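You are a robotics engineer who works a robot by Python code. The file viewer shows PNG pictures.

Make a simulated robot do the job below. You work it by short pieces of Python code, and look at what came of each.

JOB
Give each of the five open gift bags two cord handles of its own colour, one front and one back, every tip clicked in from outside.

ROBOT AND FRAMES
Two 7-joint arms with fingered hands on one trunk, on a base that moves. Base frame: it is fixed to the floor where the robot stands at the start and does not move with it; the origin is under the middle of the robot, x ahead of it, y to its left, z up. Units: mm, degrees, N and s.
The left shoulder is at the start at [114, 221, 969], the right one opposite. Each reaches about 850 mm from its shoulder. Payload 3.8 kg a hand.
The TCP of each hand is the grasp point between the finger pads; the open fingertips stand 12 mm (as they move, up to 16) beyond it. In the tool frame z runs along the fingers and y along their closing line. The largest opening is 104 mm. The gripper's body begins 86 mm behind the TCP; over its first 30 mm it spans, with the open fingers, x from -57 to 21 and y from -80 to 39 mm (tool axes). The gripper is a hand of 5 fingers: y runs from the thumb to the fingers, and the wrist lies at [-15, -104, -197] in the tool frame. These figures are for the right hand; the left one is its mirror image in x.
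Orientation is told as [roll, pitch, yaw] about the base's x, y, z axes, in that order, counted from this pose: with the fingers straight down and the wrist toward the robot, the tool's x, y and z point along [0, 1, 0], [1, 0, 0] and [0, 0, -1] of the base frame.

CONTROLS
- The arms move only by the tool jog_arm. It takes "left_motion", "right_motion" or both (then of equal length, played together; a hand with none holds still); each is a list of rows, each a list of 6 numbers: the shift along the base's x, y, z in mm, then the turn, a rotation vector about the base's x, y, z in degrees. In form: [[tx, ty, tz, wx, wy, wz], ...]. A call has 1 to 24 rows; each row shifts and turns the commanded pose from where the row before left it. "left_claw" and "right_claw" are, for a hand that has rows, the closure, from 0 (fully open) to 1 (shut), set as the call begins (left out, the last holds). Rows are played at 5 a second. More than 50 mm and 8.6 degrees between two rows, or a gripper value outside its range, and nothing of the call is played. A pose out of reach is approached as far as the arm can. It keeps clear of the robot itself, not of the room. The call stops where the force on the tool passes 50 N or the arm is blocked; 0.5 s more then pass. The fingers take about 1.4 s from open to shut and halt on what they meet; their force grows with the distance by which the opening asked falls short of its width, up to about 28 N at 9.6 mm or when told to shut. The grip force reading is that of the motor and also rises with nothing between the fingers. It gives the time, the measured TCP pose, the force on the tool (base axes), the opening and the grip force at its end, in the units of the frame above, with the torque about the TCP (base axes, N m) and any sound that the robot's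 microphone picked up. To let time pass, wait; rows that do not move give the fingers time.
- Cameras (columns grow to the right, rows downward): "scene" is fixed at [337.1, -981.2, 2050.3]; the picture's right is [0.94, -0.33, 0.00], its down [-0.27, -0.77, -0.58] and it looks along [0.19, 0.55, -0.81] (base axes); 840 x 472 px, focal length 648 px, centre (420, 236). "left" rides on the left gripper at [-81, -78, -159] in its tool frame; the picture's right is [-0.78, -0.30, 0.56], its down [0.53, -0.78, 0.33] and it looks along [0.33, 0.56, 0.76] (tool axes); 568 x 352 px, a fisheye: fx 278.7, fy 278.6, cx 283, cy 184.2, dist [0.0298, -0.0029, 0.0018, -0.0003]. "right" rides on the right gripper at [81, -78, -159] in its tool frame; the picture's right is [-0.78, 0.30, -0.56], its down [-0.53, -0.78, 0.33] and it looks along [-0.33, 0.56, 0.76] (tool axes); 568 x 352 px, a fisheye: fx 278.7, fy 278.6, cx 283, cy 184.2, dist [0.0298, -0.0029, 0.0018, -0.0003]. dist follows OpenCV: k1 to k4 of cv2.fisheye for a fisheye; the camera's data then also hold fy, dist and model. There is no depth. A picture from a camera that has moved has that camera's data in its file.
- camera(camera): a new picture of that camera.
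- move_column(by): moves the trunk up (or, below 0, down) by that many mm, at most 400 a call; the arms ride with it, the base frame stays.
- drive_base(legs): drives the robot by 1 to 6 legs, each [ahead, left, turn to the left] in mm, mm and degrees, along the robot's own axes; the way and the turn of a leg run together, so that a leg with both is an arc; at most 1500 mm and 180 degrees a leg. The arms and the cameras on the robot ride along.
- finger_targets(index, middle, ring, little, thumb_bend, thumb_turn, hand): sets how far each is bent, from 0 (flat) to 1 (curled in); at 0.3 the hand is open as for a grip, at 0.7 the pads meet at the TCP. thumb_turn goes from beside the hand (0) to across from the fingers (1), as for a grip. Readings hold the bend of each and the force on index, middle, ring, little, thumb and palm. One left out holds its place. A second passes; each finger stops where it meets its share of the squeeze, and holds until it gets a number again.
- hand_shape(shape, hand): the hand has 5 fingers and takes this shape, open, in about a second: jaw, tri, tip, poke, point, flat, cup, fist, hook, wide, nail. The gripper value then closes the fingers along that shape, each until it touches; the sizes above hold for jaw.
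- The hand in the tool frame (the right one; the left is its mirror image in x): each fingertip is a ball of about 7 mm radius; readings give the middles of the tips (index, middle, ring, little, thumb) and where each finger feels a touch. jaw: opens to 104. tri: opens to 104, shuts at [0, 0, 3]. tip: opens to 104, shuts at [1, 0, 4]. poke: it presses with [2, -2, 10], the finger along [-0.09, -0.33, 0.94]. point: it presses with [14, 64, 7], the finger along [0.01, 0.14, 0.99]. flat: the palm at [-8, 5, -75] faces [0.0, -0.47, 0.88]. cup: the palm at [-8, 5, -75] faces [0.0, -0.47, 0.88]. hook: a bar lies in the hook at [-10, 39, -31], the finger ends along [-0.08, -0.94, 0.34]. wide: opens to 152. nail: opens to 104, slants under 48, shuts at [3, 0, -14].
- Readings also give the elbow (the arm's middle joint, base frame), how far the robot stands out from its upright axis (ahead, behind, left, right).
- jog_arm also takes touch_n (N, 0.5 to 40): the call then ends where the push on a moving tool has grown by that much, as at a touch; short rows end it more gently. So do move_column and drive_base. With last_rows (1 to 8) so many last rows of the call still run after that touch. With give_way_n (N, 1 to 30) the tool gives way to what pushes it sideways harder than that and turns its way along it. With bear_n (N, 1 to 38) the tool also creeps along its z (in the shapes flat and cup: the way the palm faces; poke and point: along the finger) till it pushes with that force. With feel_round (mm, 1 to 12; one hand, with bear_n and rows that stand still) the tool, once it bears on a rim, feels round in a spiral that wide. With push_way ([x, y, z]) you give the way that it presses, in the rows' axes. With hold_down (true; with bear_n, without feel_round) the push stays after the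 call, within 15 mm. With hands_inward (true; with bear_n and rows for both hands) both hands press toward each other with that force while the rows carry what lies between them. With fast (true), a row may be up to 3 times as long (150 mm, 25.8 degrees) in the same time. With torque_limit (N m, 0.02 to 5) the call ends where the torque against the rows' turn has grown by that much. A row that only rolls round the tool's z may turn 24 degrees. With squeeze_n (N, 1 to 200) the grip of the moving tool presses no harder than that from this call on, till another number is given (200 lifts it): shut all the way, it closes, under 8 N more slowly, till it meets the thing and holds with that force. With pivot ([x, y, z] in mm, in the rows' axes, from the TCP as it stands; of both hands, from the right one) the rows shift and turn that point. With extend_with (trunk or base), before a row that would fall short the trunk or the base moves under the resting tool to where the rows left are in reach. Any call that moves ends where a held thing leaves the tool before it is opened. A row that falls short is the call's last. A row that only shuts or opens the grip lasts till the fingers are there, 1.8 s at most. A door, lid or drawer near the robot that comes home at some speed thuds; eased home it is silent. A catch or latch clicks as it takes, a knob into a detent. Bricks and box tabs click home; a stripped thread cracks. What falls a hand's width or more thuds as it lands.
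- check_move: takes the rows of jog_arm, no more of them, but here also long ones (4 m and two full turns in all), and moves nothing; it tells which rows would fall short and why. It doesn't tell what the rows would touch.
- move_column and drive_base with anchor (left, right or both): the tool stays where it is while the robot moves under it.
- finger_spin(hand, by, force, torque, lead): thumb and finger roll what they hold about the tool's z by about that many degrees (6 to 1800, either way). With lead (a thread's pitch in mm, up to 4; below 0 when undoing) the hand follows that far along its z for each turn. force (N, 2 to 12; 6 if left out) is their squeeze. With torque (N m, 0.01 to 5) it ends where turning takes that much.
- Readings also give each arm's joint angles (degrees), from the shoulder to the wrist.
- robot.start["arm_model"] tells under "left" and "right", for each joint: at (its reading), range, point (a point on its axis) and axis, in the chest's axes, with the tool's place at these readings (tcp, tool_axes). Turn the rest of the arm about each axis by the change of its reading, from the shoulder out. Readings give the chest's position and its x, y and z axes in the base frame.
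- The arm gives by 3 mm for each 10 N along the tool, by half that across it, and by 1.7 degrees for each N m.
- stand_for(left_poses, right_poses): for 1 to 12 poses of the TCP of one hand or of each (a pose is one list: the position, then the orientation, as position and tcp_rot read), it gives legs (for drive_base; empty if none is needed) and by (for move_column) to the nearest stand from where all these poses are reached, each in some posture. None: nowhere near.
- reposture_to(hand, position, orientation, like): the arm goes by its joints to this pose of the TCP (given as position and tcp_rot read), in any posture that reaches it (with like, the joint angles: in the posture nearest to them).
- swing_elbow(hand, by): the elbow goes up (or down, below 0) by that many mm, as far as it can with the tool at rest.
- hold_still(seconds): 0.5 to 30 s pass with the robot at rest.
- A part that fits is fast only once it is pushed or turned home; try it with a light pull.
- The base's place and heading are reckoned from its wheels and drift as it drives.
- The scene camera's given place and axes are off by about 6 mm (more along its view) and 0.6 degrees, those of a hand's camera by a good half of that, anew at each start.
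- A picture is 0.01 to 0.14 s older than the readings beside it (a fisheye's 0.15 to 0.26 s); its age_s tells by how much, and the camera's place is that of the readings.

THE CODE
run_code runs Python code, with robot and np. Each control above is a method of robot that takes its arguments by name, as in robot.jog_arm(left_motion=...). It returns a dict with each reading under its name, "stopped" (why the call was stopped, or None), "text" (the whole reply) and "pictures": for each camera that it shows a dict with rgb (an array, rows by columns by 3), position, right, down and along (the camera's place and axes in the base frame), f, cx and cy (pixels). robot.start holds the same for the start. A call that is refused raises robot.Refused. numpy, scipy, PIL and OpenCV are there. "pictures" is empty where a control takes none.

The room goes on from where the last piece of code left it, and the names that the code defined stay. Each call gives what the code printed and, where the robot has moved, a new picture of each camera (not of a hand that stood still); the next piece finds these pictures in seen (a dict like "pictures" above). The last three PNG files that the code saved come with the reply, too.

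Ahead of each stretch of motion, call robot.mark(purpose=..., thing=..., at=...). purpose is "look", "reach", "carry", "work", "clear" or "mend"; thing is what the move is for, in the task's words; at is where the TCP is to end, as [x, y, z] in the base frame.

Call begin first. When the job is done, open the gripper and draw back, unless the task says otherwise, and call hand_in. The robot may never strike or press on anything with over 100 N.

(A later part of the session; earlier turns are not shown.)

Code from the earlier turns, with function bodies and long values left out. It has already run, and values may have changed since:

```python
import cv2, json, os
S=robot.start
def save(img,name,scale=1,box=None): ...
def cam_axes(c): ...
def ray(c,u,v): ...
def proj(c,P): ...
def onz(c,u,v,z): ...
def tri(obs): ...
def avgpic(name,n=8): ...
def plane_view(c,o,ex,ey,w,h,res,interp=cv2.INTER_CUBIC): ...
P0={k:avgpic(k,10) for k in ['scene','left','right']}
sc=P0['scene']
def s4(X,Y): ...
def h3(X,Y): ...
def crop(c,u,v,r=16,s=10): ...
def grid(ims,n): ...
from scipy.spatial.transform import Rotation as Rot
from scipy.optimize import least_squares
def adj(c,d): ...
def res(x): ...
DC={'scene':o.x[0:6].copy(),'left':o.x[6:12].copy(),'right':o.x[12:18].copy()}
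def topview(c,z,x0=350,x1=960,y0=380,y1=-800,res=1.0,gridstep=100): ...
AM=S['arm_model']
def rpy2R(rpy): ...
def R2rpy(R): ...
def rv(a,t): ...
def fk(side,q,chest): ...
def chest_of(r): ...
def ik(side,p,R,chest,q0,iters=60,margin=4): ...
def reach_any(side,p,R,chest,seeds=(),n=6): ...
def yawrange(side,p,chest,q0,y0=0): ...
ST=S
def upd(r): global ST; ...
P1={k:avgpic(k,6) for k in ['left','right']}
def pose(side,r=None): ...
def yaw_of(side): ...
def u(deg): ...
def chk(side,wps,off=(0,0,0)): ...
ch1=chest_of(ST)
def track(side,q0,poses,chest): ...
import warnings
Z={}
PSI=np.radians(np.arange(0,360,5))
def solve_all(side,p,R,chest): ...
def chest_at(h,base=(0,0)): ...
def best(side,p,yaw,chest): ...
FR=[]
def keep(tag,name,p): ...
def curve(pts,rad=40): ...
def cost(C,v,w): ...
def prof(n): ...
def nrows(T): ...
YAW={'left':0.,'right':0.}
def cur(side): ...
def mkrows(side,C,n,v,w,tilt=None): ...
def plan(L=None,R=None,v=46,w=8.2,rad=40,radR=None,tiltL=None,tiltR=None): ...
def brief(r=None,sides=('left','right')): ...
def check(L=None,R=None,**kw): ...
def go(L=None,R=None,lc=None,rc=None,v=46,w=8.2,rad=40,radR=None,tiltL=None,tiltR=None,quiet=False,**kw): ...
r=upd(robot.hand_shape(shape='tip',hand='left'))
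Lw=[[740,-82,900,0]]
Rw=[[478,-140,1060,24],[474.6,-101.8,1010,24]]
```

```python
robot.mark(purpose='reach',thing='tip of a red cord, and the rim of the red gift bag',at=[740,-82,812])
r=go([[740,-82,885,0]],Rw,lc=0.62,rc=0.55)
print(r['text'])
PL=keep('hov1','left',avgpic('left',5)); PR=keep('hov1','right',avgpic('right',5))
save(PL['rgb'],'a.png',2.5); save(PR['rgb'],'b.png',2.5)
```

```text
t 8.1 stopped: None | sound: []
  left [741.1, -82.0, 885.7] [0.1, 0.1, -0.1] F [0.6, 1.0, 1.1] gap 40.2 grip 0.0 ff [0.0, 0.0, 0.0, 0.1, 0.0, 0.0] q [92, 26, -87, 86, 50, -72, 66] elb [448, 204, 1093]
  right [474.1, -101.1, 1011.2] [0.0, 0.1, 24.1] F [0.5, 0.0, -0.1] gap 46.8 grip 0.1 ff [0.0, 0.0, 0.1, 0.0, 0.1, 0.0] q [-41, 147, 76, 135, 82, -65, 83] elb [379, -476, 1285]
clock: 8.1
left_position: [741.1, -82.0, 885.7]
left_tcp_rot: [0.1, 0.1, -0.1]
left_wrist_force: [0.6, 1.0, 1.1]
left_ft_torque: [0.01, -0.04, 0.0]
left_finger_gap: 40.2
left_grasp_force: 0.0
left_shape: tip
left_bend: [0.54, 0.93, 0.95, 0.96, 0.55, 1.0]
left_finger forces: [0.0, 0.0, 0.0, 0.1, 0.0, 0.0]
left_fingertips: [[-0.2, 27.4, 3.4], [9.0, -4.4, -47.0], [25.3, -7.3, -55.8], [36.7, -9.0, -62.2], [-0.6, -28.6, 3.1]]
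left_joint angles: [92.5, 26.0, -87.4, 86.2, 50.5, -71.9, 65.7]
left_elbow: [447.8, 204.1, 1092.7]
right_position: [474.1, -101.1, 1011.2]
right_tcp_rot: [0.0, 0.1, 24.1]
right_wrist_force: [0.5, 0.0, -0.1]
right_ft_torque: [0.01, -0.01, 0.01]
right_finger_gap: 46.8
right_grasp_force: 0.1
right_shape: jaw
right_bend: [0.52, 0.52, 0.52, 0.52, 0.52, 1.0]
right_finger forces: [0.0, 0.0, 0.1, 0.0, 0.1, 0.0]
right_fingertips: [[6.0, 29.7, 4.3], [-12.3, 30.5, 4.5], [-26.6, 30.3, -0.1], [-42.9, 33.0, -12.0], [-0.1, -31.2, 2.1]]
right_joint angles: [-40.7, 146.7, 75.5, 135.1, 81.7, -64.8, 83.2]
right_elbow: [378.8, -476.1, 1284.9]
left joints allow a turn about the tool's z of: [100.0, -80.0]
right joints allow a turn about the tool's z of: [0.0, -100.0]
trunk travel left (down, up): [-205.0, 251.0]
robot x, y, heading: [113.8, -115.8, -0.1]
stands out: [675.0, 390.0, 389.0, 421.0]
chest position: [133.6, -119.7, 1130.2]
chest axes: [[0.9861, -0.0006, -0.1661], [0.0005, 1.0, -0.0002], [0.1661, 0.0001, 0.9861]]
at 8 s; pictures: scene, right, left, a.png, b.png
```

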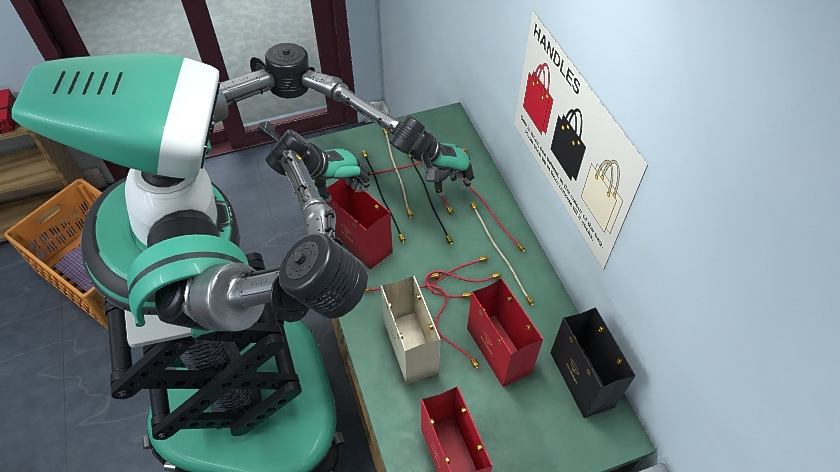

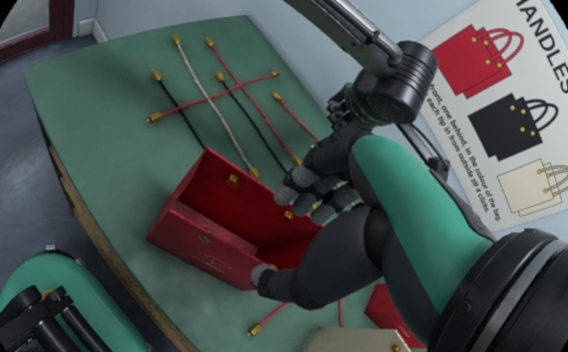

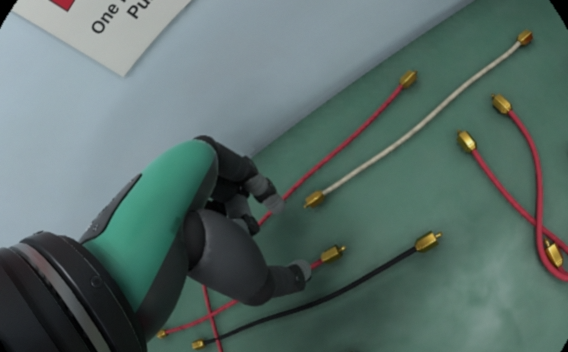

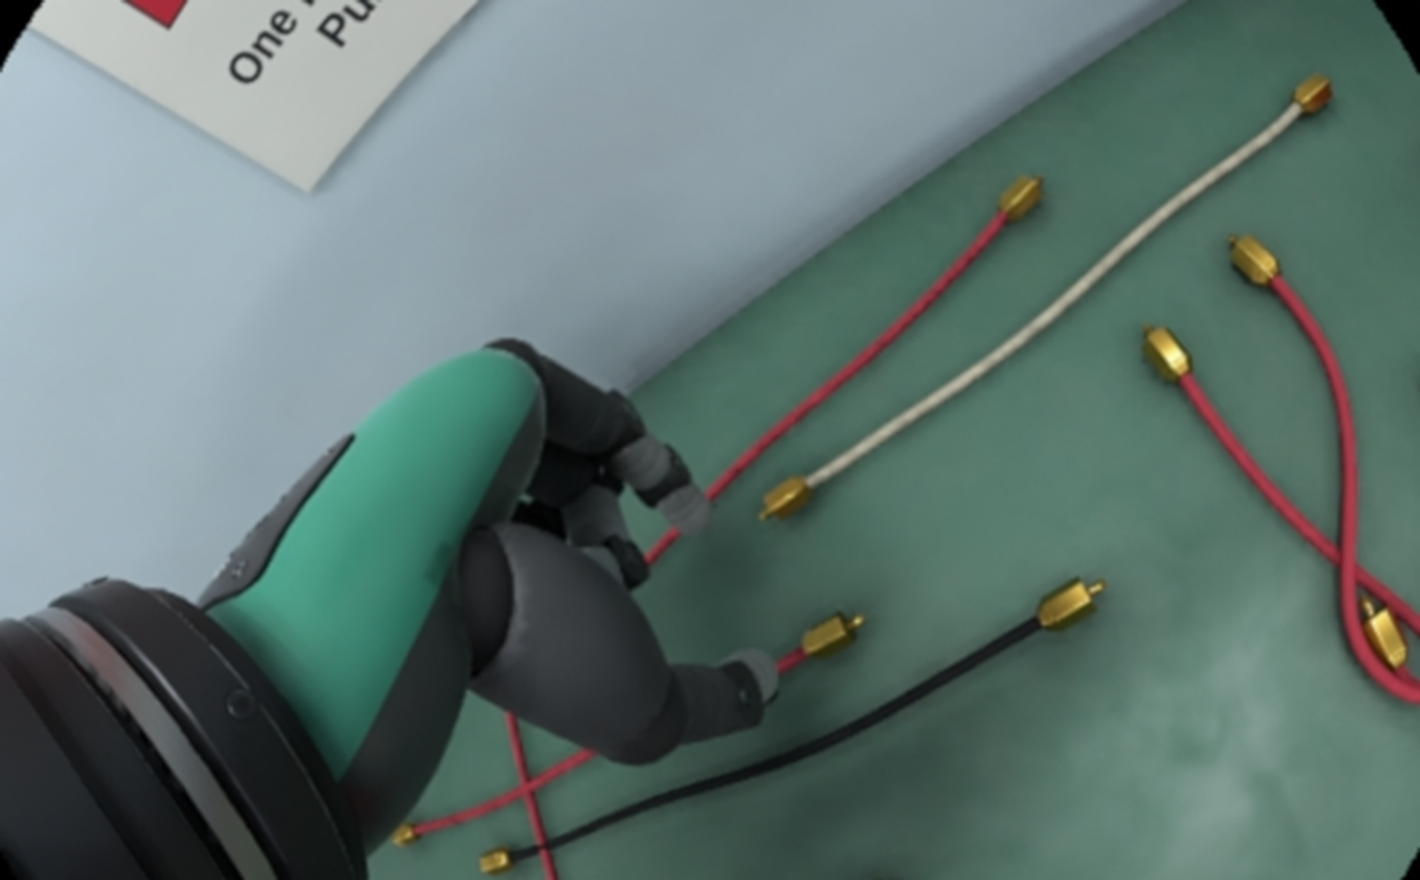

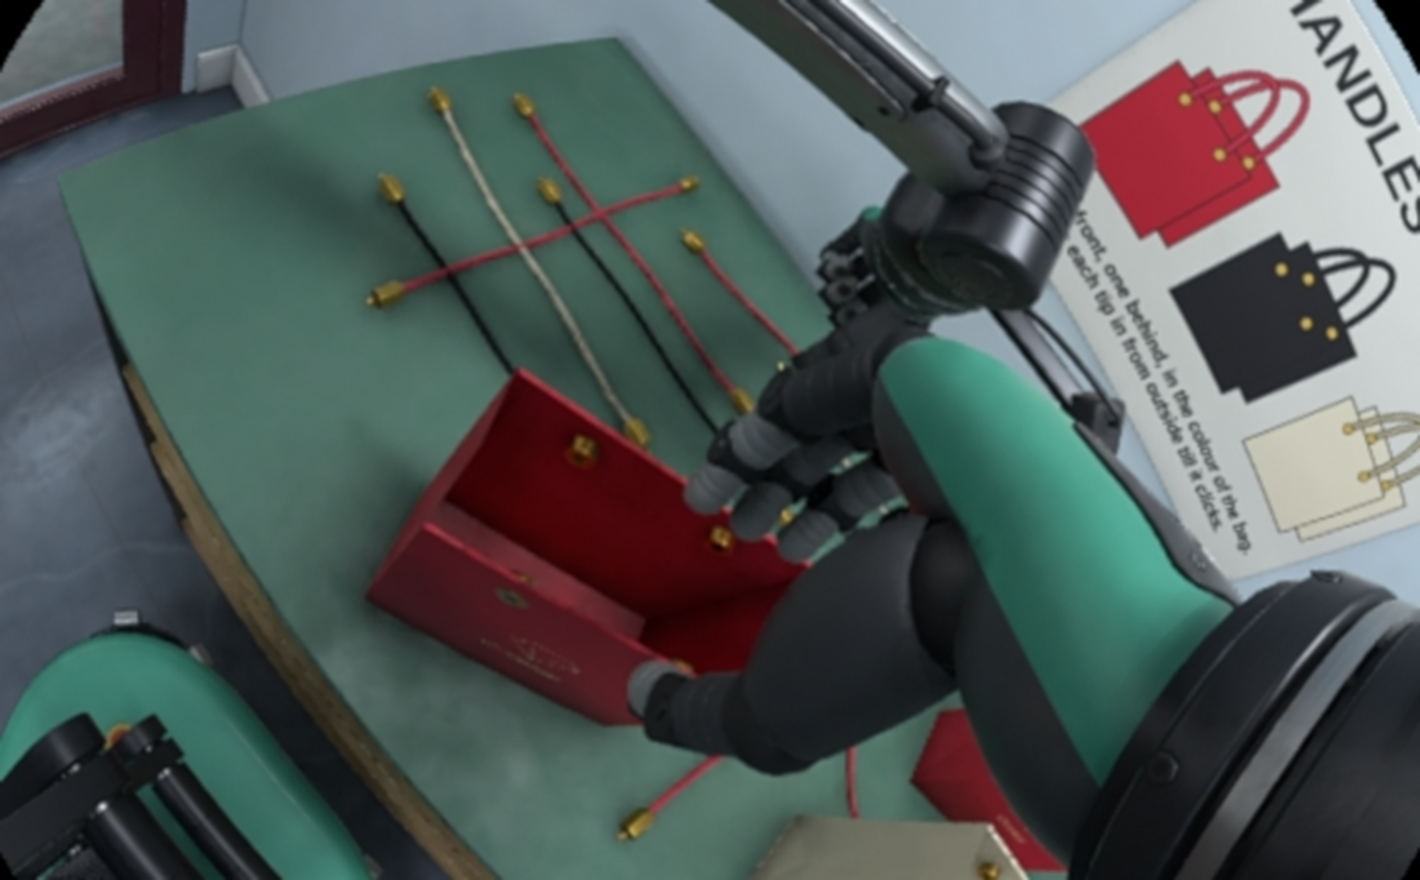

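```python
def gold(rgb):
    a=rgb.astype(np.float32); R,G,B=a[...,0],a[...,1],a[...,2]
    return (np.minimum(R,G)-B)/(np.maximum(R,G)+25)
def gcrop(c,uu,vv,r=16,s=10):
    g=np.clip(gold(c['rgb'])*400+60,0,255).astype(np.uint8)
    return crop({'rgb':np.dstack([g]*3)},uu,vv,r,s)
ims=[]
for c,(X,Y) in [(PL,(830,635)),(PL,(1068,603)),(PL,(785,498)),(PR,(583,450)),(PR,(512,595))]:
    ims.append(crop(c,X/2.5,Y/2.5,r=20,s=7))
for c,(X,Y) in [(PL,(830,635)),(PL,(1068,603)),(PL,(785,498)),(PR,(583,450)),(PR,(512,595))]:
    ims.append(gcrop(c,X/2.5,Y/2.5,r=20,s=7))
save(grid(ims,5),'a.png')
# metric view of the near tips
cL=adj(PL,DC['left'])
v=plane_view(cL,[770,-50,806],[0,-1,0],[-1,0,0],140,90,0.1)
save(v,'b.png')
```

```text
at 8 s; pictures: a.png, b.png
```

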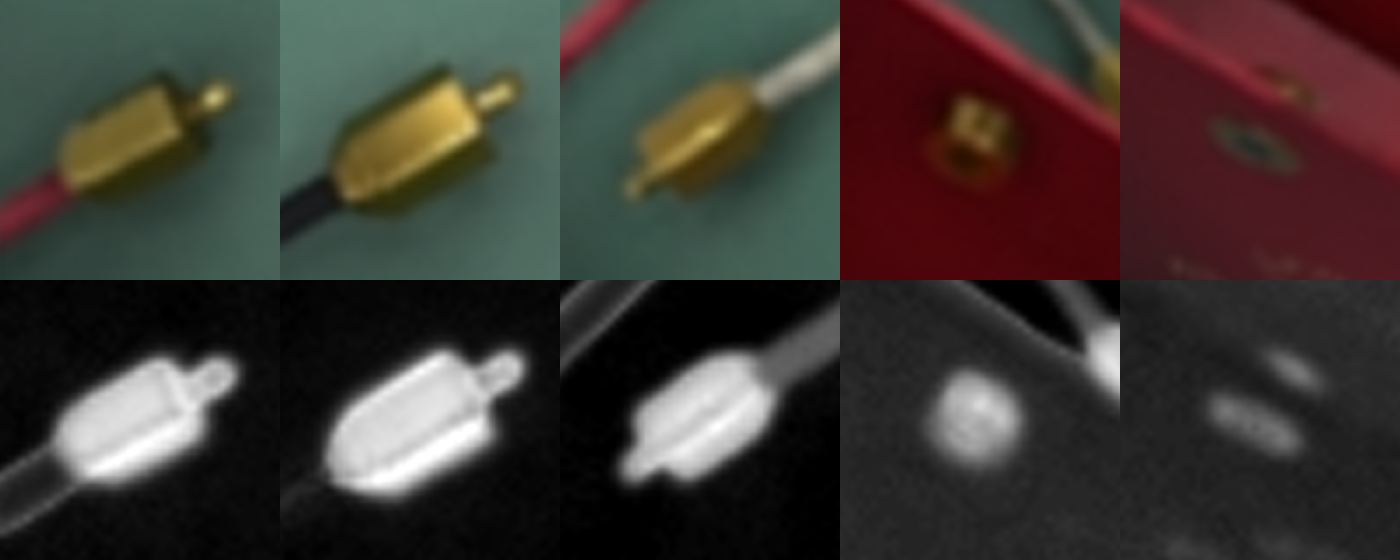

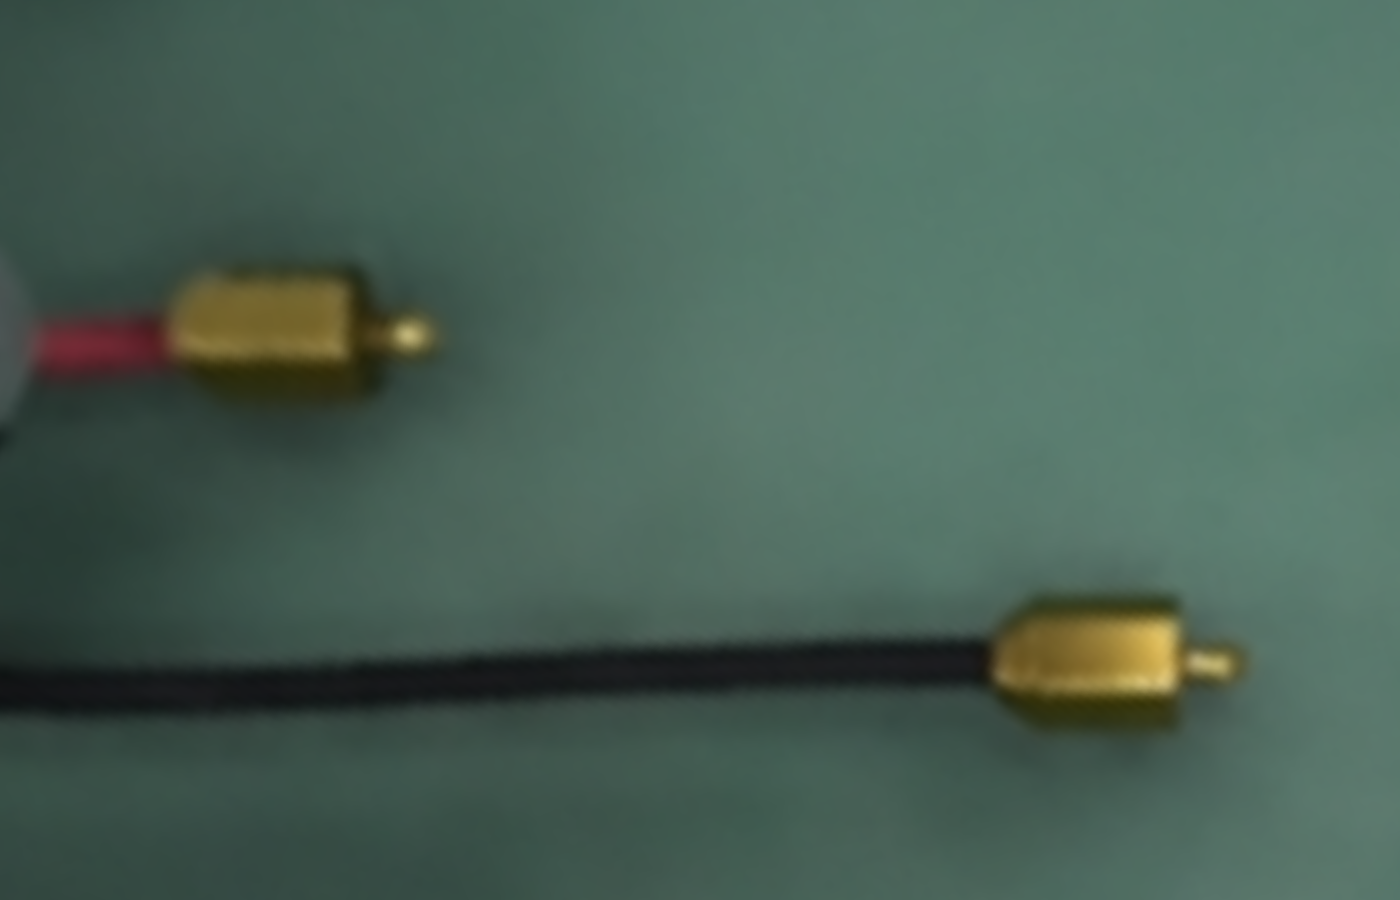

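```python
ANG=np.linspace(0,2*np.pi,16,endpoint=False)
def ring(c,a,r):
    a=a/np.linalg.norm(a); e1=np.cross(a,[0.1,0.05,1.]); e1/=np.linalg.norm(e1); e2=np.cross(a,e1)
    return c+r*(np.cos(ANG)[:,None]*e1+np.sin(ANG)[:,None]*e2)
def tip_parts(F,a):
    return [np.vstack([ring(F,a,6.3),ring(F-15*a,a,6.3),ring(F-19*a,a,3.6)]),
            np.vstack([ring(F,a,1.7),ring(F+4*a,a,1.9),ring(F+5.2*a,a,2.1),ring(F+6.5*a,a,1.5),ring(F+7.1*a,a,0.5)])]
SS=8
def render(c,parts,box,shift=(0,0),sig=0.9):
    x0,y0,x1,y1=box; im=np.zeros(((y1-y0)*SS,(x1-x0)*SS),np.uint8)
    for P in parts:
        uv=(proj(c,P)+np.array(shift)-[x0,y0]+0.5)*SS-0.5
        h=cv2.convexHull(np.round(uv*16).astype(np.int32)); cv2.fillConvexPoly(im,h,255,cv2.LINE_AA,4)
    im=cv2.resize(im.astype(np.float32)/255,(x1-x0,y1-y0),interpolation=cv2.INTER_AREA)
    return cv2.GaussianBlur(im,(0,0),sig)
def gmap(c,box,top=0.42):
    x0,y0,x1,y1=box; g=gold(c['rgb'][y0:y1,x0:x1])
    return np.clip((g-0.04)/(top-0.04),0,1)
def mkbox(c,parts,m=5):
    uv=proj(c,np.vstack(parts)); lo=np.floor(uv.min(0)).astype(int)-m; hi=np.ceil(uv.max(0)).astype(int)+m+1
    H,W=c['rgb'].shape[:2]
    if lo[0]<-3 or lo[1]<-3 or hi[0]>W+3 or hi[1]>H+3: return None
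    return (max(lo[0],0),max(lo[1],0),min(hi[0],W),min(hi[1],H))
def fit2d(c,parts,search=7):
    box=mkbox(c,parts,search+2)
    if box is None: return None
    G=gmap(c,box); sig=0.6 if c.get('model')!='fisheye' else 0.9
    M=render(c,parts,box,sig=sig); best=(-1,0,0)
    for dx in range(-search,search+1):
        for dy in range(-search,search+1):
            s=(np.roll(M,(dy,dx),(0,1))*G).sum()
            if s>best[0]: best=(s,dx,dy)
    M0=np.roll(M,(best[2],best[1]),(0,1)); Wt=cv2.dilate((M0>0.05).astype(np.uint8),np.ones((3,3)))
    f=lambda x:((x[2]*render(c,parts,box,x[:2],sig)-G)*Wt).ravel()
    x=gn(f,np.array([best[1],best[2],1.]),[0.3,0.3,0.05])
    M=render(c,parts,box,x[:2],sig)*Wt; Gw=G*Wt
    return x[:2],(M*Gw).sum()/np.sqrt((M*M).sum()*(Gw*Gw).sum()+1e-9),x[2]
def gn(f,x,h,iters=8):
    x=np.array(x,float); h=np.array(h,float); r=f(x)
    for it in range(iters):
        J=np.array([(f(x+np.eye(len(x))[i]*h[i])-f(x-np.eye(len(x))[i]*h[i]))/(2*h[i]) for i in range(len(x))]).T
        d=-np.linalg.lstsq(J,r,rcond=None)[0]
        for s in(1,0.5,0.25):
            r2=f(x+s*d)
            if r2@r2<=r@r: x=x+s*d; r=r2; break
        else: break
        if np.abs(d/h).max()<0.03: break
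    return x
# barrel centres and pointing directions
TIP={'blk1_a':(599,171,92),'blk1_b':(605,-117,-88),'blk2_a':(709,128,90),'blk2_b':(707.5,-160,-88),'crm1_a':(676,235,85),'crm1_b':(646,-53,-95),
'red2_a':(742,211,90),'red2_b':(740.5,-79,-88),'red1_a':(555,101,178),'red1_b':(842,97,0),'red3_a':(804,47,95),'red3_b':(858,-238,-85),
'crm2_a':(800,-85,90),'crm2_b':(816,-375,-88),'red4_a':(481,-229,172),'red4_b':(763,-239,2),'red5_b':(772,-292,3),'red5_a':(690,-317,-8),'red6_b':(644,-474,-85)}
TIPF={k:np.array([x,y,805.8])+8.5*u(d) for k,(x,y,d) in TIP.items()}; TIPD={k:v[2] for k,v in TIP.items()}
FR.append(dict(tag='start',name='scene',pic=sc,st=S))
def collect(frames,keys=None):
    out=[]
    for i in frames:
        fr=FR[i]; c=adj(fr['pic'],DC[fr['name']])
        for k in keys or TIPF:
            if (TIPF[k]-c['position'])@c['along']<50: continue
            r=fit2d(c,tip_parts(TIPF[k],u(TIPD[k])),6)
            if r and r[1]>0.93 and r[2]>0.6: out.append((i,k,proj(c,TIPF[k])+r[0],r[1],r[0]))
    return out
OB=collect(range(len(FR)))
for i,fr in enumerate(FR): print(i,fr['tag'],fr['name'],[(k,np.round(sh,1).tolist()) for j,k,uv,q,sh in OB if j==i])
```

```text
0 start left [('blk1_a', [1.7, -0.2]), ('blk2_a', [1.0, -0.1]), ('blk2_b', [0.7, -0.0]), ('crm1_a', [1.7, 0.0]), ('crm1_b', [1.2, 0.1]), ('red2_a', [1.6, -0.1]), ('red2_b', [0.8, -0.1]), ('red1_a', [0.6, -0.2]), ('red1_b', [1.0, -0.7]), ('red3_a', [1.0, -0.1]), ('red3_b', [0.2, 0.3]), ('crm2_a', [1.0, -0.4]), ('crm2_b', [0.1, 0.3]), ('red4_a', [0.3, -0.2]), ('red4_b', [0.8, 0.3]), ('red5_b', [0.4, 0.4]), ('red5_a', [0.4, 0.2]), ('red6_b', [0.4, 0.4])]
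1 col left [('blk1_a', [1.1, 1.0]), ('blk2_a', [0.7, 1.4]), ('blk2_b', [-0.1, 2.0]), ('crm1_a', [1.6, 1.1]), ('crm1_b', [0.5, 1.7]), ('red2_a', [1.5, 1.1]), ('red2_b', [0.1, 2.0]), ('red1_a', [0.1, 1.0]), ('red1_b', [1.1, 1.4]), ('red3_a', [1.0, 1.6]), ('red3_b', [-0.1, 2.7]), ('crm2_a', [0.6, 1.8]), ('crm2_b', [-0.5, 2.9]), ('red4_a', [-1.0, 1.4]), ('red4_b', [0.1, 2.7]), ('red5_b', [-0.1, 2.8]), ('red5_a', [-0.5, 2.5]), ('red6_b', [-1.0, 2.7])]
2 start right [('blk1_a', [1.1, 1.0]), ('blk2_a', [0.8, 0.5]), ('blk2_b', [0.6, 0.6]), ('red2_b', [0.3, 0.4]), ('red1_a', [1.1, 0.3]), ('red3_a', [0.8, 0.8]), ('red3_b', [-0.1, 0.3]), ('crm2_a', [1.0, 0.8]), ('crm2_b', [0.1, 0.4]), ('red4_a', [0.3, 0.3]), ('red4_b', [0.1, 0.9]), ('red5_b', [0.1, 0.5])]
3 col right [('blk1_a', [1.1, 2.4]), ('blk2_a', [0.6, 2.3]), ('blk2_b', [-0.3, 1.9]), ('crm1_a', [1.0, 2.8]), ('crm1_b', [0.2, 2.2]), ('red2_a', [1.1, 2.9]), ('red2_b', [-0.2, 2.0]), ('red1_a', [1.1, 1.5]), ('red1_b', [0.8, 2.7]), ('red3_a', [0.5, 2.6]), ('red3_b', [-1.1, 1.9]), ('crm2_a', [0.4, 2.6]), ('crm2_b', [-1.1, 1.7]), ('red4_a', [0.2, 1.0]), ('red4_b', [-0.8, 2.5]), ('red5_b', [-1.1, 2.0]), ('red5_a', [-0.9, 1.8])]
4 drive left [('blk1_b', [1.3, 2.1]), ('blk2_a', [0.9, 1.2]), ('blk2_b', [0.7, 1.6]), ('crm1_b', [1.0, 1.7]), ('red2_b', [0.6, 1.7]), ('red1_a', [0.5, 1.2]), ('red1_b', [1.3, 0.8]), ('red3_a', [1.3, 1.2]), ('red3_b', [0.4, 2.0]), ('crm2_a', [1.3, 1.0]), ('crm2_b', [0.4, 1.9]), ('red4_b', [0.8, 1.9]), ('red5_b', [0.7, 2.0]), ('red5_a', [0.5, 1.8]), ('red6_b', [0.4, 2.1])]
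5 drive right [('blk1_b', [0.3, 1.3]), ('blk2_a', [1.1, 0.8]), ('blk2_b', [0.5, 0.4]), ('crm1_b', [0.6, 0.8]), ('red2_b', [0.3, 0.5]), ('red1_b', [1.6, 0.9]), ('red3_a', [1.1, 1.1]), ('red3_b', [-0.2, 0.3]), ('crm2_a', [1.2, 1.0]), ('red4_a', [0.4, -0.2]), ('red4_b', [0.2, 1.0]), ('red5_b', [0.0, 0.5]), ('red5_a', [-0.0, 0.6]), ('red6_b', [-0.5, 0.4])]
6 hov1 left [('blk2_b', [1.8, 4.3]), ('red2_a', [0.2, 3.5]), ('red2_b', [0.7, 4.3]), ('red3_b', [0.6, 1.8]), ('crm2_a', [1.4, 2.3]), ('crm2_b', [1.6, 1.3]), ('red4_b', [2.3, 3.3]), ('red5_b', [1.8, 2.7])]
7 hov1 right [('blk1_a', [0.2, 0.9]), ('blk2_a', [0.7, 0.1]), ('crm1_a', [0.5, 0.8]), ('crm1_b', [0.3, 0.8]), ('red2_a', [0.8, 0.6]), ('red2_b', [0.9, 0.4]), ('red1_a', [0.1, 0.2]), ('red3_a', [1.2, 0.7]), ('red4_a', [0.1, 1.6])]
8 start scene [('blk1_a', [0.4, 1.5]), ('blk1_b', [-0.4, 1.2]), ('blk2_a', [0.4, 1.0]), ('blk2_b', [0.0, 0.7]), ('crm1_b', [0.1, 1.2]), ('red1_a', [0.3, 0.9]), ('red1_b', [0.7, 1.3]), ('red3_a', [0.3, 1.2]), ('red3_b', [-0.1, 0.5]), ('crm2_a', [0.6, 1.4]), ('crm2_b', [-0.1, 0.6]), ('red4_a', [0.2, 0.8]), ('red4_b', [-0.2, 1.0]), ('red5_b', [-0.2, 0.8]), ('red5_a', [-0.3, 0.7]), ('red6_b', [-0.3, 0.7])]
at 8 s; pictures: none, as the robot has not moved
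```

```python
def world(c,b):
    """apply base drift b=(dx,dy,dz,dyaw) to camera"""
    c=dict(c); Rz=rv([0,0,1],np.radians(b[3])); o_=np.array([100,-100,0.])
    c['position']=Rz@(np.asarray(c['position'])-o_)+o_+b[:3]
    for k in('right','down','along'): c[k]=Rz@np.asarray(c[k])
    return c
names=['scene','left','right']; tk=list(TIPF); nF=len(FR)
def unpack(x):
    return x[:18].reshape(3,6),x[18],x[19:23],x[23:23+2*len(tk)].reshape(-1,2),x[23+2*len(tk):].reshape(nF,6)
def res(x):
    D,z,b,XY,E=unpack(x); cams=[]
    for i,fr in enumerate(FR):
        c=adj(fr['pic'],D[names.index(fr['name'])]+E[i])
        if fr['tag'] in('drive','hov1'): c=world(c,b)
        cams.append(c)
    r=[(proj(cams[i],[*XY[tk.index(k)],z])-uv)/0.25 for i,k,uv,q,sh in OB]
    r+=[D[0,:3]/np.array([5,5,9]),D[0,3:]/0.6,D[1:,:3].ravel()/3,D[1:,3:].ravel()/0.35,b/np.array([2,2,.3,0.2]),(E/np.array([.4,.4,.4,.08,.08,.08])).ravel()]
    return np.concatenate(r)
x0=np.concatenate([DC['scene'],DC['left'],DC['right'],[805.8],np.zeros(4),np.array([TIPF[k][:2] for k in tk]).ravel(),np.zeros(6*nF)])
o=least_squares(res,x0,loss='soft_l1')
D,z,b,XY,E=unpack(o.x); np.set_printoptions(suppress=True,linewidth=200)
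print(D.round(2),z.round(1),b.round(2),'rms px',np.sqrt(np.mean(o.fun[:2*len(OB)]**2))*0.25)
cov=np.linalg.inv(o.jac.T@o.jac); print('sd',np.sqrt(np.diag(cov))[:23].round(2))
print(E.round(2))
for k,xy in zip(tk,XY): print(k,xy.round(1),(xy-TIPF[k][:2]).round(1))
```

```text
[[ 0.24 -1.53 13.6   0.41  0.   -0.13]
 [ 0.73  1.15 -4.61 -0.22  0.04  0.03]
 [ 0.71  3.05  0.72  0.05  0.23 -0.3 ]] 811.2 [ 0.46  0.5  -0.48 -0.01] rms px 0.11258166081230553
sd [3.64 3.59 3.68 0.15 0.16 0.19 2.22 2.19 2.74 0.13 0.1  0.15 2.18 2.29 2.42 0.14 0.12 0.14 2.85 0.77 0.97 0.55 0.08]
[[ 0.05  0.06  0.32 -0.12 -0.01  0.04]
 [-0.08 -0.09 -2.09  0.16  0.04 -0.11]
 [-0.13 -0.23  0.15  0.01  0.02 -0.  ]
 [ 0.47  0.07 -1.43  0.24  0.15  0.05]
 [ 0.03  0.04  0.29 -0.02 -0.05 -0.03]
 [-0.14  0.04 -0.04 -0.01 -0.11 -0.04]
 [ 0.01  0.01 -0.15  0.01  0.02  0.09]
 [-0.03  0.13  0.44 -0.16 -0.02 -0.02]
 [ 0.   -0.01  0.01  0.01  0.   -0.  ]]
blk1_a [591.3 172.4] [-7.4 -7.1]
blk1_b [ 597.1 -127.6] [-8.2 -2.1]
blk2_a [700.8 131.5] [-8.2 -5. ]
blk2_b [ 700.1 -169.1] [-7.7 -0.6]
crm1_a [667.6 234.9] [-9.1 -8.5]
crm1_b [637.6 -64.1] [-7.6 -2.6]
red2_a [732.4 211.4] [-9.6 -8.1]
red2_b [732.4 -89. ] [-8.4 -1.5]
red1_a [541.   97.1] [-5.5 -4.2]
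red1_b [841.   91.4] [-9.5 -5.6]
red3_a [793.6  50.8] [-9.6 -4.6]
red3_b [ 849.  -244.7] [-9.7  1.8]
crm2_a [791.2 -79.7] [-8.8 -3.2]
crm2_b [ 807.6 -380.2] [-8.7  3.3]
red4_a [ 468.5 -228.2] [-4.1 -0.4]
red4_b [ 762.2 -238.2] [-9.2  0.6]
red5_b [ 771.6 -289.7] [-8.9  1.9]
red5_a [ 690.9 -316.5] [-7.5  1.7]
red6_b [ 638.2 -478.5] [-6.6  4. ]
at 8 s; pictures: none, as the robot has not moved
```

```python
DC2={n:D[i].copy() for i,n in enumerate(names)}
def tips_world(side,st):
    p,R=pose(side,st); return p+np.array(st[side+'_fingertips'])@R.T
def overlay(c,P,rads,center=None,r=20,s=8,cols=None):
    P=np.atleast_2d(P); uv=proj(c,P); ce=uv.mean(0) if center is None else center
    im=crop(c,ce[0],ce[1],r,s).copy()
    for i,(p,q) in enumerate(zip(P,uv)):
        d=p-c['position']; pts=proj(c,ring(p,d,rads[i] if hasattr(rads,'__len__') else rads))
        cv2.polylines(im,[np.round(((pts-ce+r)*s)*16).astype(np.int32)],True,(255,255,0),1,cv2.LINE_AA,4)
    return im
SC1=keep('hov1','scene',avgpic('scene',8))
ims=[]
for dc in(DC,DC2):
    for fr,side,j in[(FR[6],'left',0),(FR[6],'left',4),(FR[7],'right',0),(FR[7],'right',4),(FR[9],'left',4)]:
        c=adj(fr['pic'],dc[fr['name']]); ims.append(overlay(c,tips_world(side,fr['st'])[j],7,r=20 if fr['name']!='scene' else 10,s=7 if fr['name']!='scene' else 14))
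save(grid(ims,5),'a.png')
```

```text
at 8 s; pictures: a.png
```

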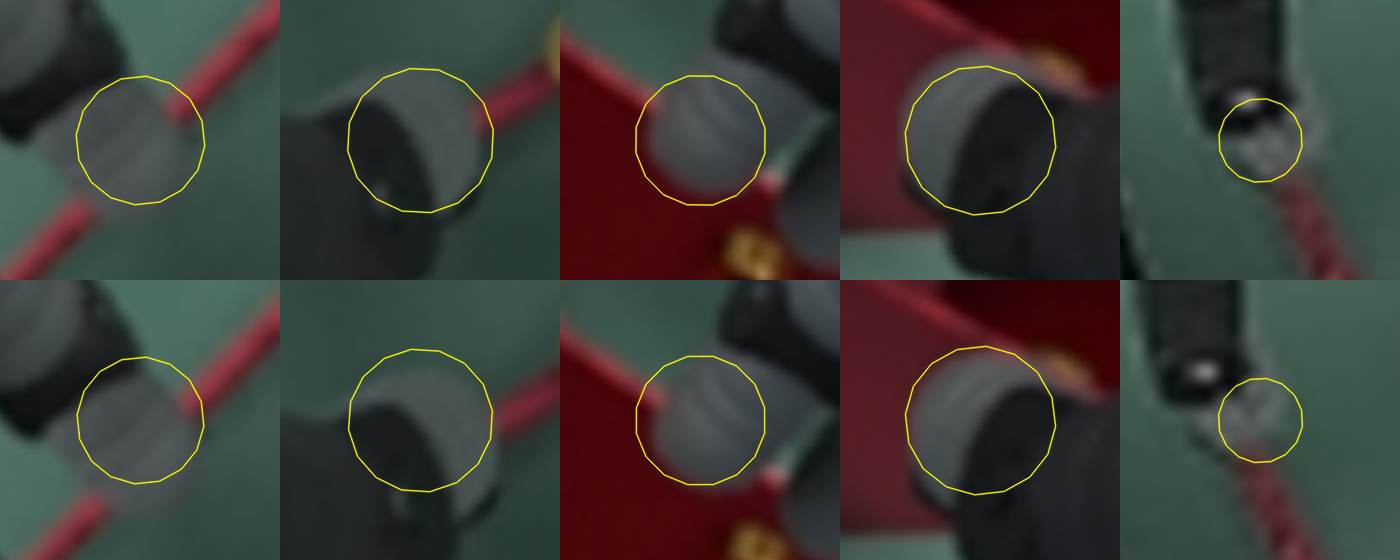

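```python
FT=[]
for fi,side,j,sh in[(6,'left',0,(-1.3,1.3)),(6,'left',4,(-0.7,0.8)),(7,'right',0,(1.5,-1.5)),(7,'right',4,(0,-1.5)),(9,'left',4,(0.5,-0.3))]:
    fr=FR[fi]; P=tips_world(side,fr['st'])[j]; FT.append((fi,P,proj(adj(fr['pic'],DC[fr['name']]),P)+sh))
def res2(x):
    D,z,b,XY,E=unpack(x); r=[res(x)]
    for fi,P,uv in FT:
        fr=FR[fi]; c=adj(fr['pic'],D[names.index(fr['name'])])
        if fr['name']=='scene': P=world({'position':P,'right':P,'down':P,'along':P},b)['position']
        r.append((proj(c,P)-uv)/0.6)
    return np.concatenate(r)
o=least_squares(res2,o.x,loss='soft_l1')
D,z,b,XY,E=unpack(o.x)
print(D.round(2),z.round(1),b.round(2),'rms px',np.sqrt(np.mean(o.fun[:2*len(OB)]**2))*0.25,o.fun[-10:].round(1))
cov=np.linalg.inv(o.jac.T@o.jac); print('sd',np.sqrt(np.diag(cov))[:23].round(2))
DC={n:D[i].copy() for i,n in enumerate(names)}; ZT=float(z)
for k,xy in zip(tk,XY): TIPF[k]=np.array([*xy,z])
print({k:v[:2].round(1).tolist() for k,v in TIPF.items()})
def fit_table_tip(c,F0,d0,z=None,search=8):
    z=ZT if z is None else z
    F0=np.array([F0[0],F0[1],z]); r=fit2d(c,tip_parts(F0,u(d0)),search)
    F0=onz(c,*(proj(c,F0)+r[0]),z); box=mkbox(c,tip_parts(F0,u(d0)),6); G=gmap(c,box)
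    sig=0.9 if c.get('model')=='fisheye' else 0.6
    Wt=cv2.dilate((render(c,tip_parts(F0,u(d0)),box)>0.05).astype(np.uint8),np.ones((7,7)))
    mk=lambda x:tip_parts(np.array([x[0],x[1],z])+9*u(x[2]),u(x[2]))
    C=F0-9*u(d0); best=None
    for dd in(0,-20,20):
        f=lambda x:((x[3]*render(c,mk(x),box,sig=sig)-G)*Wt).ravel()
        x=gn(f,[C[0],C[1],d0+dd,1],[.3,.3,2,.05],12); e=(f(x)**2).sum()
        if best is None or e<best[0]: best=(e,x)
    e,x=best; return np.array([x[0],x[1],z])+9*u(x[2]),x[2],1-e/((G*Wt)**2).sum()
cL=adj(PL,DC['left'])
print(fit_table_tip(cL,TIPF['red2_b'],-88))
cR=adj(PR,DC['right'])
def h25(X,Y): return (X/2.5-0.5,Y/2.5-0.5)
for nm,XYp in[('bl',(520,369)),('fl',(427,523))]: print(nm,onz(cR,*h25(*XYp),ZT+146).round(1))
print('ring',onz(cR,*h25(512,595),ZT+128.6).round(1),'sock',onz(cR,*h25(583,451),ZT+128.6).round(1),onz(cR,*h25(721,540),ZT+128.6).round(1))
print('bot',onz(cR,*h25(366,597),ZT-5.8).round(1))
```

```text
Traceback (most recent call last):
  File "code19", line 12, in <module>
    o=least_squares(res2,o.x,loss='soft_l1')
  File "code19", line 6, in res2
    D,z,b,XY,E=unpack(x); r=[res(x)]
                             ~~~^^^
  File "code17", line 14, in res
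    c=adj(fr['pic'],D[names.index(fr['name'])]+E[i])
                                               ~^^^
IndexError: index 9 is out of bounds for axis 0 with size 9
at 8 s; pictures: none, as the robot has not moved
```

```python
nF=len(FR); xs=np.concatenate([o.x,np.zeros(6)])
o=least_squares(res2,xs,loss='soft_l1')
D,z,b,XY,E=unpack(o.x)
print(D.round(2),z.round(1),b.round(2),'rms px',np.sqrt(np.mean(o.fun[:2*len(OB)]**2))*0.25,o.fun[-10:].round(1))
cov=np.linalg.inv(o.jac.T@o.jac); print('sd',np.sqrt(np.diag(cov))[:23].round(2))
DC={n:D[i].copy() for i,n in enumerate(names)}; ZT=float(z)
for k,xy in zip(tk,XY): TIPF[k]=np.array([*xy,z])
print({k:v[:2].round(1).tolist() for k,v in TIPF.items()})
def fit_table_tip(c,F0,d0,z=None,search=8):
    z=ZT if z is None else z
    F0=np.array([F0[0],F0[1],z]); r=fit2d(c,tip_parts(F0,u(d0)),search)
    F0=onz(c,*(proj(c,F0)+r[0]),z); box=mkbox(c,tip_parts(F0,u(d0)),6); G=gmap(c,box)
    sig=0.9 if c.get('model')=='fisheye' else 0.6
    Wt=cv2.dilate((render(c,tip_parts(F0,u(d0)),box)>0.05).astype(np.uint8),np.ones((7,7)))
    mk=lambda x:tip_parts(np.array([x[0],x[1],z])+9*u(x[2]),u(x[2]))
    C=F0-9*u(d0); best=None
    for dd in(0,-20,20):
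        f=lambda x:((x[3]*render(c,mk(x),box,sig=sig)-G)*Wt).ravel()
        x=gn(f,[C[0],C[1],d0+dd,1],[.3,.3,2,.05],12); e=(f(x)**2).sum()
        if best is None or e<best[0]: best=(e,x)
    e,x=best; return np.array([x[0],x[1],z])+9*u(x[2]),x[2],1-e/((G*Wt)**2).sum()
cL=adj(PL,DC['left'])
print(fit_table_tip(cL,TIPF['red2_b'],-88))
cR=adj(PR,DC['right'])
def h25(X,Y): return (X/2.5-0.5,Y/2.5-0.5)
for nm,XYp in[('bl',(520,369)),('fl',(427,523))]: print(nm,onz(cR,*h25(*XYp),ZT+146).round(1))
print('ring',onz(cR,*h25(512,595),ZT+128.6).round(1),'sock',onz(cR,*h25(583,451),ZT+128.6).round(1),onz(cR,*h25(721,540),ZT+128.6).round(1))
print('bot',onz(cR,*h25(366,597),ZT-5.8).round(1))
```

```text
[[ 0.5  -0.87 13.24  0.37  0.19  0.02]
 [-0.1  -0.71 -1.7  -0.17  0.1   0.19]
 [-0.31  2.36  2.69  0.    0.31 -0.14]] 808.9 [ 0.66 -0.03 -0.57 -0.02] rms px 0.11451289689641896 [ 0.2 -0.9 -0.9 -0.1 -1.9  0.1  0.1  0.4  0.6  0.4]
sd [3.42 3.25 2.67 0.13 0.14 0.16 0.49 0.54 1.   0.12 0.1  0.12 0.51 0.66 1.2  0.13 0.11 0.1  1.39 0.75 0.93 0.6  0.08]
{'blk1_a': [595.2, 173.1], 'blk1_b': [600.2, -127.5], 'blk2_a': [704.9, 131.9], 'blk2_b': [703.2, -169.4], 'crm1_a': [672.0, 235.7], 'crm1_b': [641.0, -64.0], 'red2_a': [736.8, 212.0], 'red2_b': [735.9, -89.2], 'red1_a': [544.6, 97.8], 'red1_b': [845.2, 91.2], 'red3_a': [797.7, 50.7], 'red3_b': [852.1, -245.6], 'crm2_a': [794.8, -80.1], 'crm2_b': [810.2, -381.2], 'red4_a': [470.9, -227.9], 'red4_b': [765.2, -238.8], 'red5_b': [774.5, -290.4], 'red5_a': [693.5, -317.0], 'red6_b': [640.2, -479.1]}
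(array([735.55023525, -88.64272081, 808.87862898]), np.float64(-90.11951125372343), np.float64(0.9426048423968186))
bl [505.1 -13.5 954.9]
fl [443.1 -41.1 954.9]
ring [458.4 -76.7 937.5] sock [517.7 -50.3 937.5] [ 546.5 -114.   937.5]
bot [443.8 -40.3 803.1]
at 8 s; pictures: none, as the robot has not moved
```

```python
TL=(-20,0)
def pinch_tcp(F,d,back=10.5):
    p=np.array(F,float)-(back+1.5)*u(d); return p
p=pinch_tcp([735.6,-88.7,0],-90)
r=go([[p[0],p[1],830,0]],[[472.1,-103.7,941,24]],lc=0.78,tiltL=TL,v=25,w=6)
print(r['left_fingertips'])
PL=keep('low1','left',avgpic('left',5)); PR=keep('low1','right',avgpic('right',5))
cL=adj(PL,DC['left']); print(fit_table_tip(cL,TIPF['red2_b'],-88))
save(np.hstack([crop(PL,290,235,60,6),crop(PR,270,230,90,4)]),'a.png')
```

```text
t 9.8 stopped: None | sound: []
  left [734.8, -75.5, 829.3] [-19.9, -0.2, -0.1] F [-0.7, 0.2, 0.3] gap 20.6 grip 0.1 ff [0.0, 0.0, 0.1, 0.0, 0.0, 0.1] q [81, 36, -84, 90, 50, -50, 71] elb [413, 250, 1048]
  right [473.3, -104.1, 939.8] [0.3, -0.1, 23.9] F [-0.1, 0.1, 0.2] gap 46.7 grip 0.2 ff [0.0, 0.0, 0.1, 0.0, 0.0, 0.1] q [-58, 146, 75, 138, 62, -70, 89] elb [416, -477, 1215]
[[0.5, 18.1, 4.4], [8.9, -3.3, -46.6], [25.0, -7.2, -55.6], [35.6, -8.7, -61.5], [0.0, -19.3, 2.8]]
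(array([734.84020884, -90.03377647, 808.87862898]), np.float64(-91.92798922422013), np.float64(0.8341025641732169))
at 10 s; pictures: scene, right, left, a.png
```

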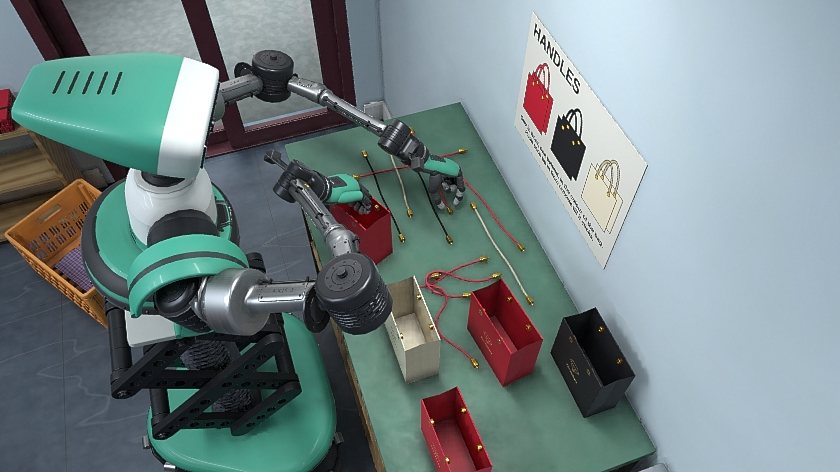

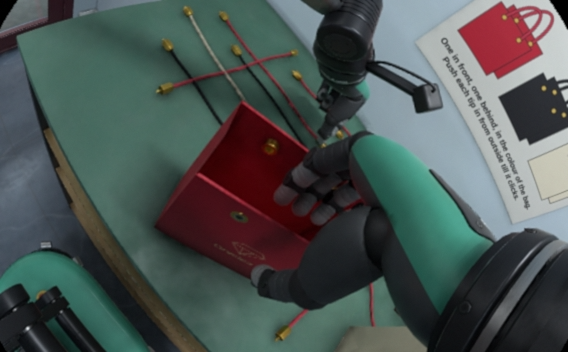

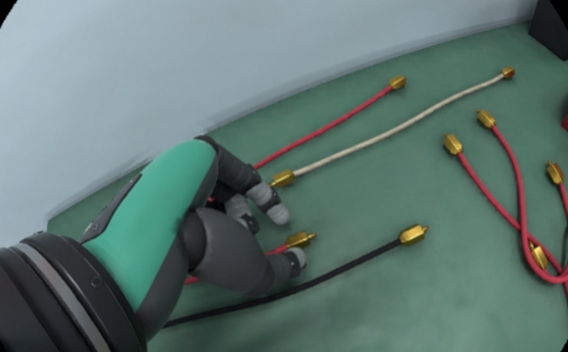

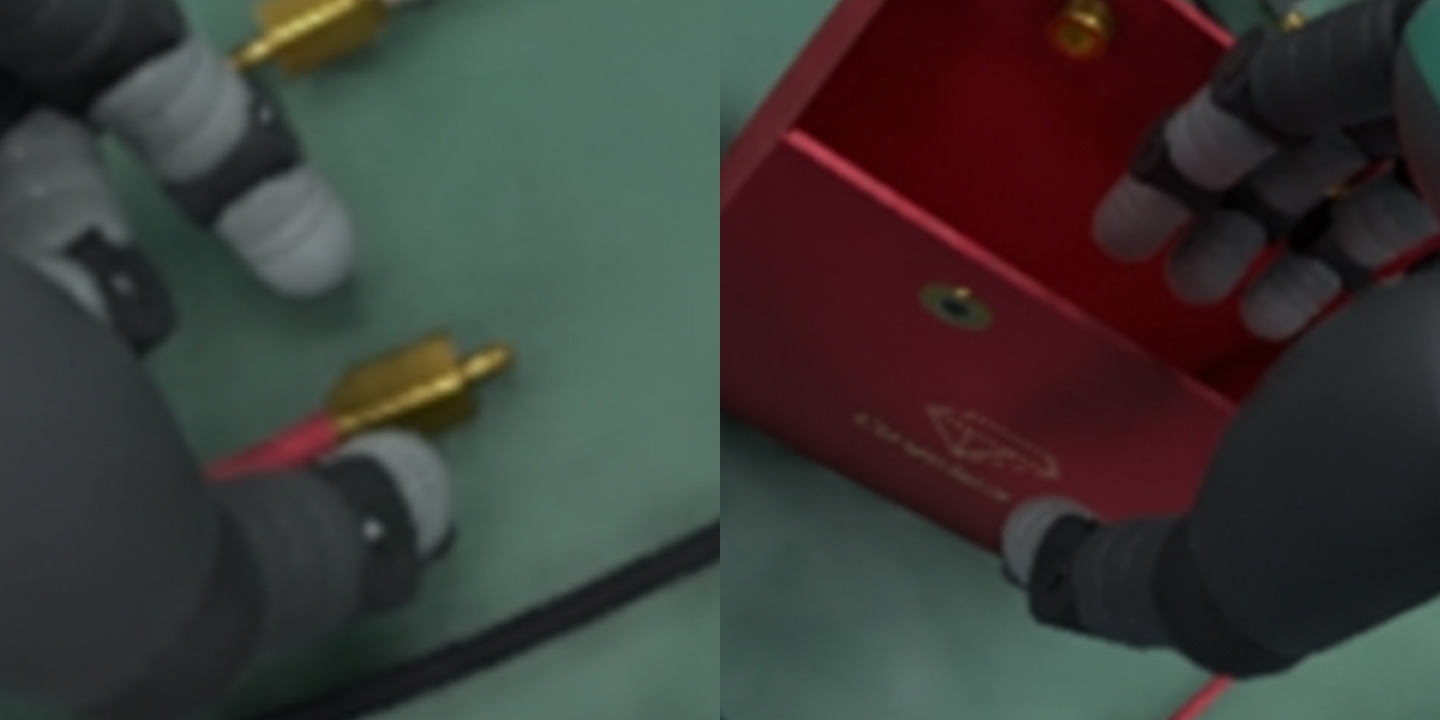

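```python
TP=dict(r=6.3,Ls=15,Lt=19,rp=1.8,Lp=7.1,rb=2.1)
def tip_parts(F,a,T=None):
    T=T or TP
    return [np.vstack([ring(F,a,T['r']),ring(F-T['Ls']*a,a,T['r']),ring(F-T['Lt']*a,a,3.6)]),
            np.vstack([ring(F,a,T['rp']),ring(F+(T['Lp']-2)*a,a,T['rb']),ring(F+(T['Lp']-0.6)*a,a,T['rb']*0.7),ring(F+T['Lp']*a,a,0.5)])]
def draw(c,parts,center,r=20,s=8,col=(0,255,255),im=None):
    if im is None: im=crop(c,center[0],center[1],r,s).copy()
    for P in parts:
        h=cv2.convexHull(np.round((proj(c,P)-center+r)*s*16).astype(np.int32)); cv2.polylines(im,[h],True,col,1,cv2.LINE_AA,4)
    return im
ims=[]
for k,fis in[('blk2_b',(6,10)),('red4_b',(6,10)),('crm2_a',(6,10)),('red2_b',(6,10))]:
    cs=[adj(FR[i]['pic'],DC['left']) for i in fis]
    F0=TIPF[k]; d0=TIPD[k]
    boxes=[mkbox(c,tip_parts(F0,u(d0)),7) for c in cs]; Gs=[gmap(c,b_) for c,b_ in zip(cs,boxes)]
    def mk(x):
        T=dict(TP); T.update(r=x[4],Ls=x[5],Lt=x[5]+4,Lp=x[6],rp=x[7],rb=x[7]+0.2); return tip_parts(x[:3],u(x[3]),T)
    f=lambda x:np.concatenate([(render(c,mk(x),b_)-G).ravel() for c,b_,G in zip(cs,boxes,Gs)])
    x=gn(f,[*F0,d0,6.3,15,7,1.8],[.3,.3,.3,2,.2,.3,.3,.2],20); print(k,x.round(1),(f(x)**2).sum().round(1))
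    for c in cs: ims.append(draw(c,mk(x),proj(c,x[:3]-5*u(x[3])),22,8))
save(grid(ims,4),'a.png')
```

```text
blk2_b [ 702.8 -168.4  808.8  -90.2    5.9   12.9    6.4    1.5] 13.8
red4_b [ 765.  -239.5  806.9   -1.8    6.2   12.     6.3    1.6] 18.3
crm2_a [794.3 -80.5 807.8  94.4   5.8  12.9   6.2   1.4] 20.6
red2_b [734.2 -88.7 811.2 -93.3   5.2  12.1   6.9   1.5] 29.2
at 10 s; pictures: a.png
```

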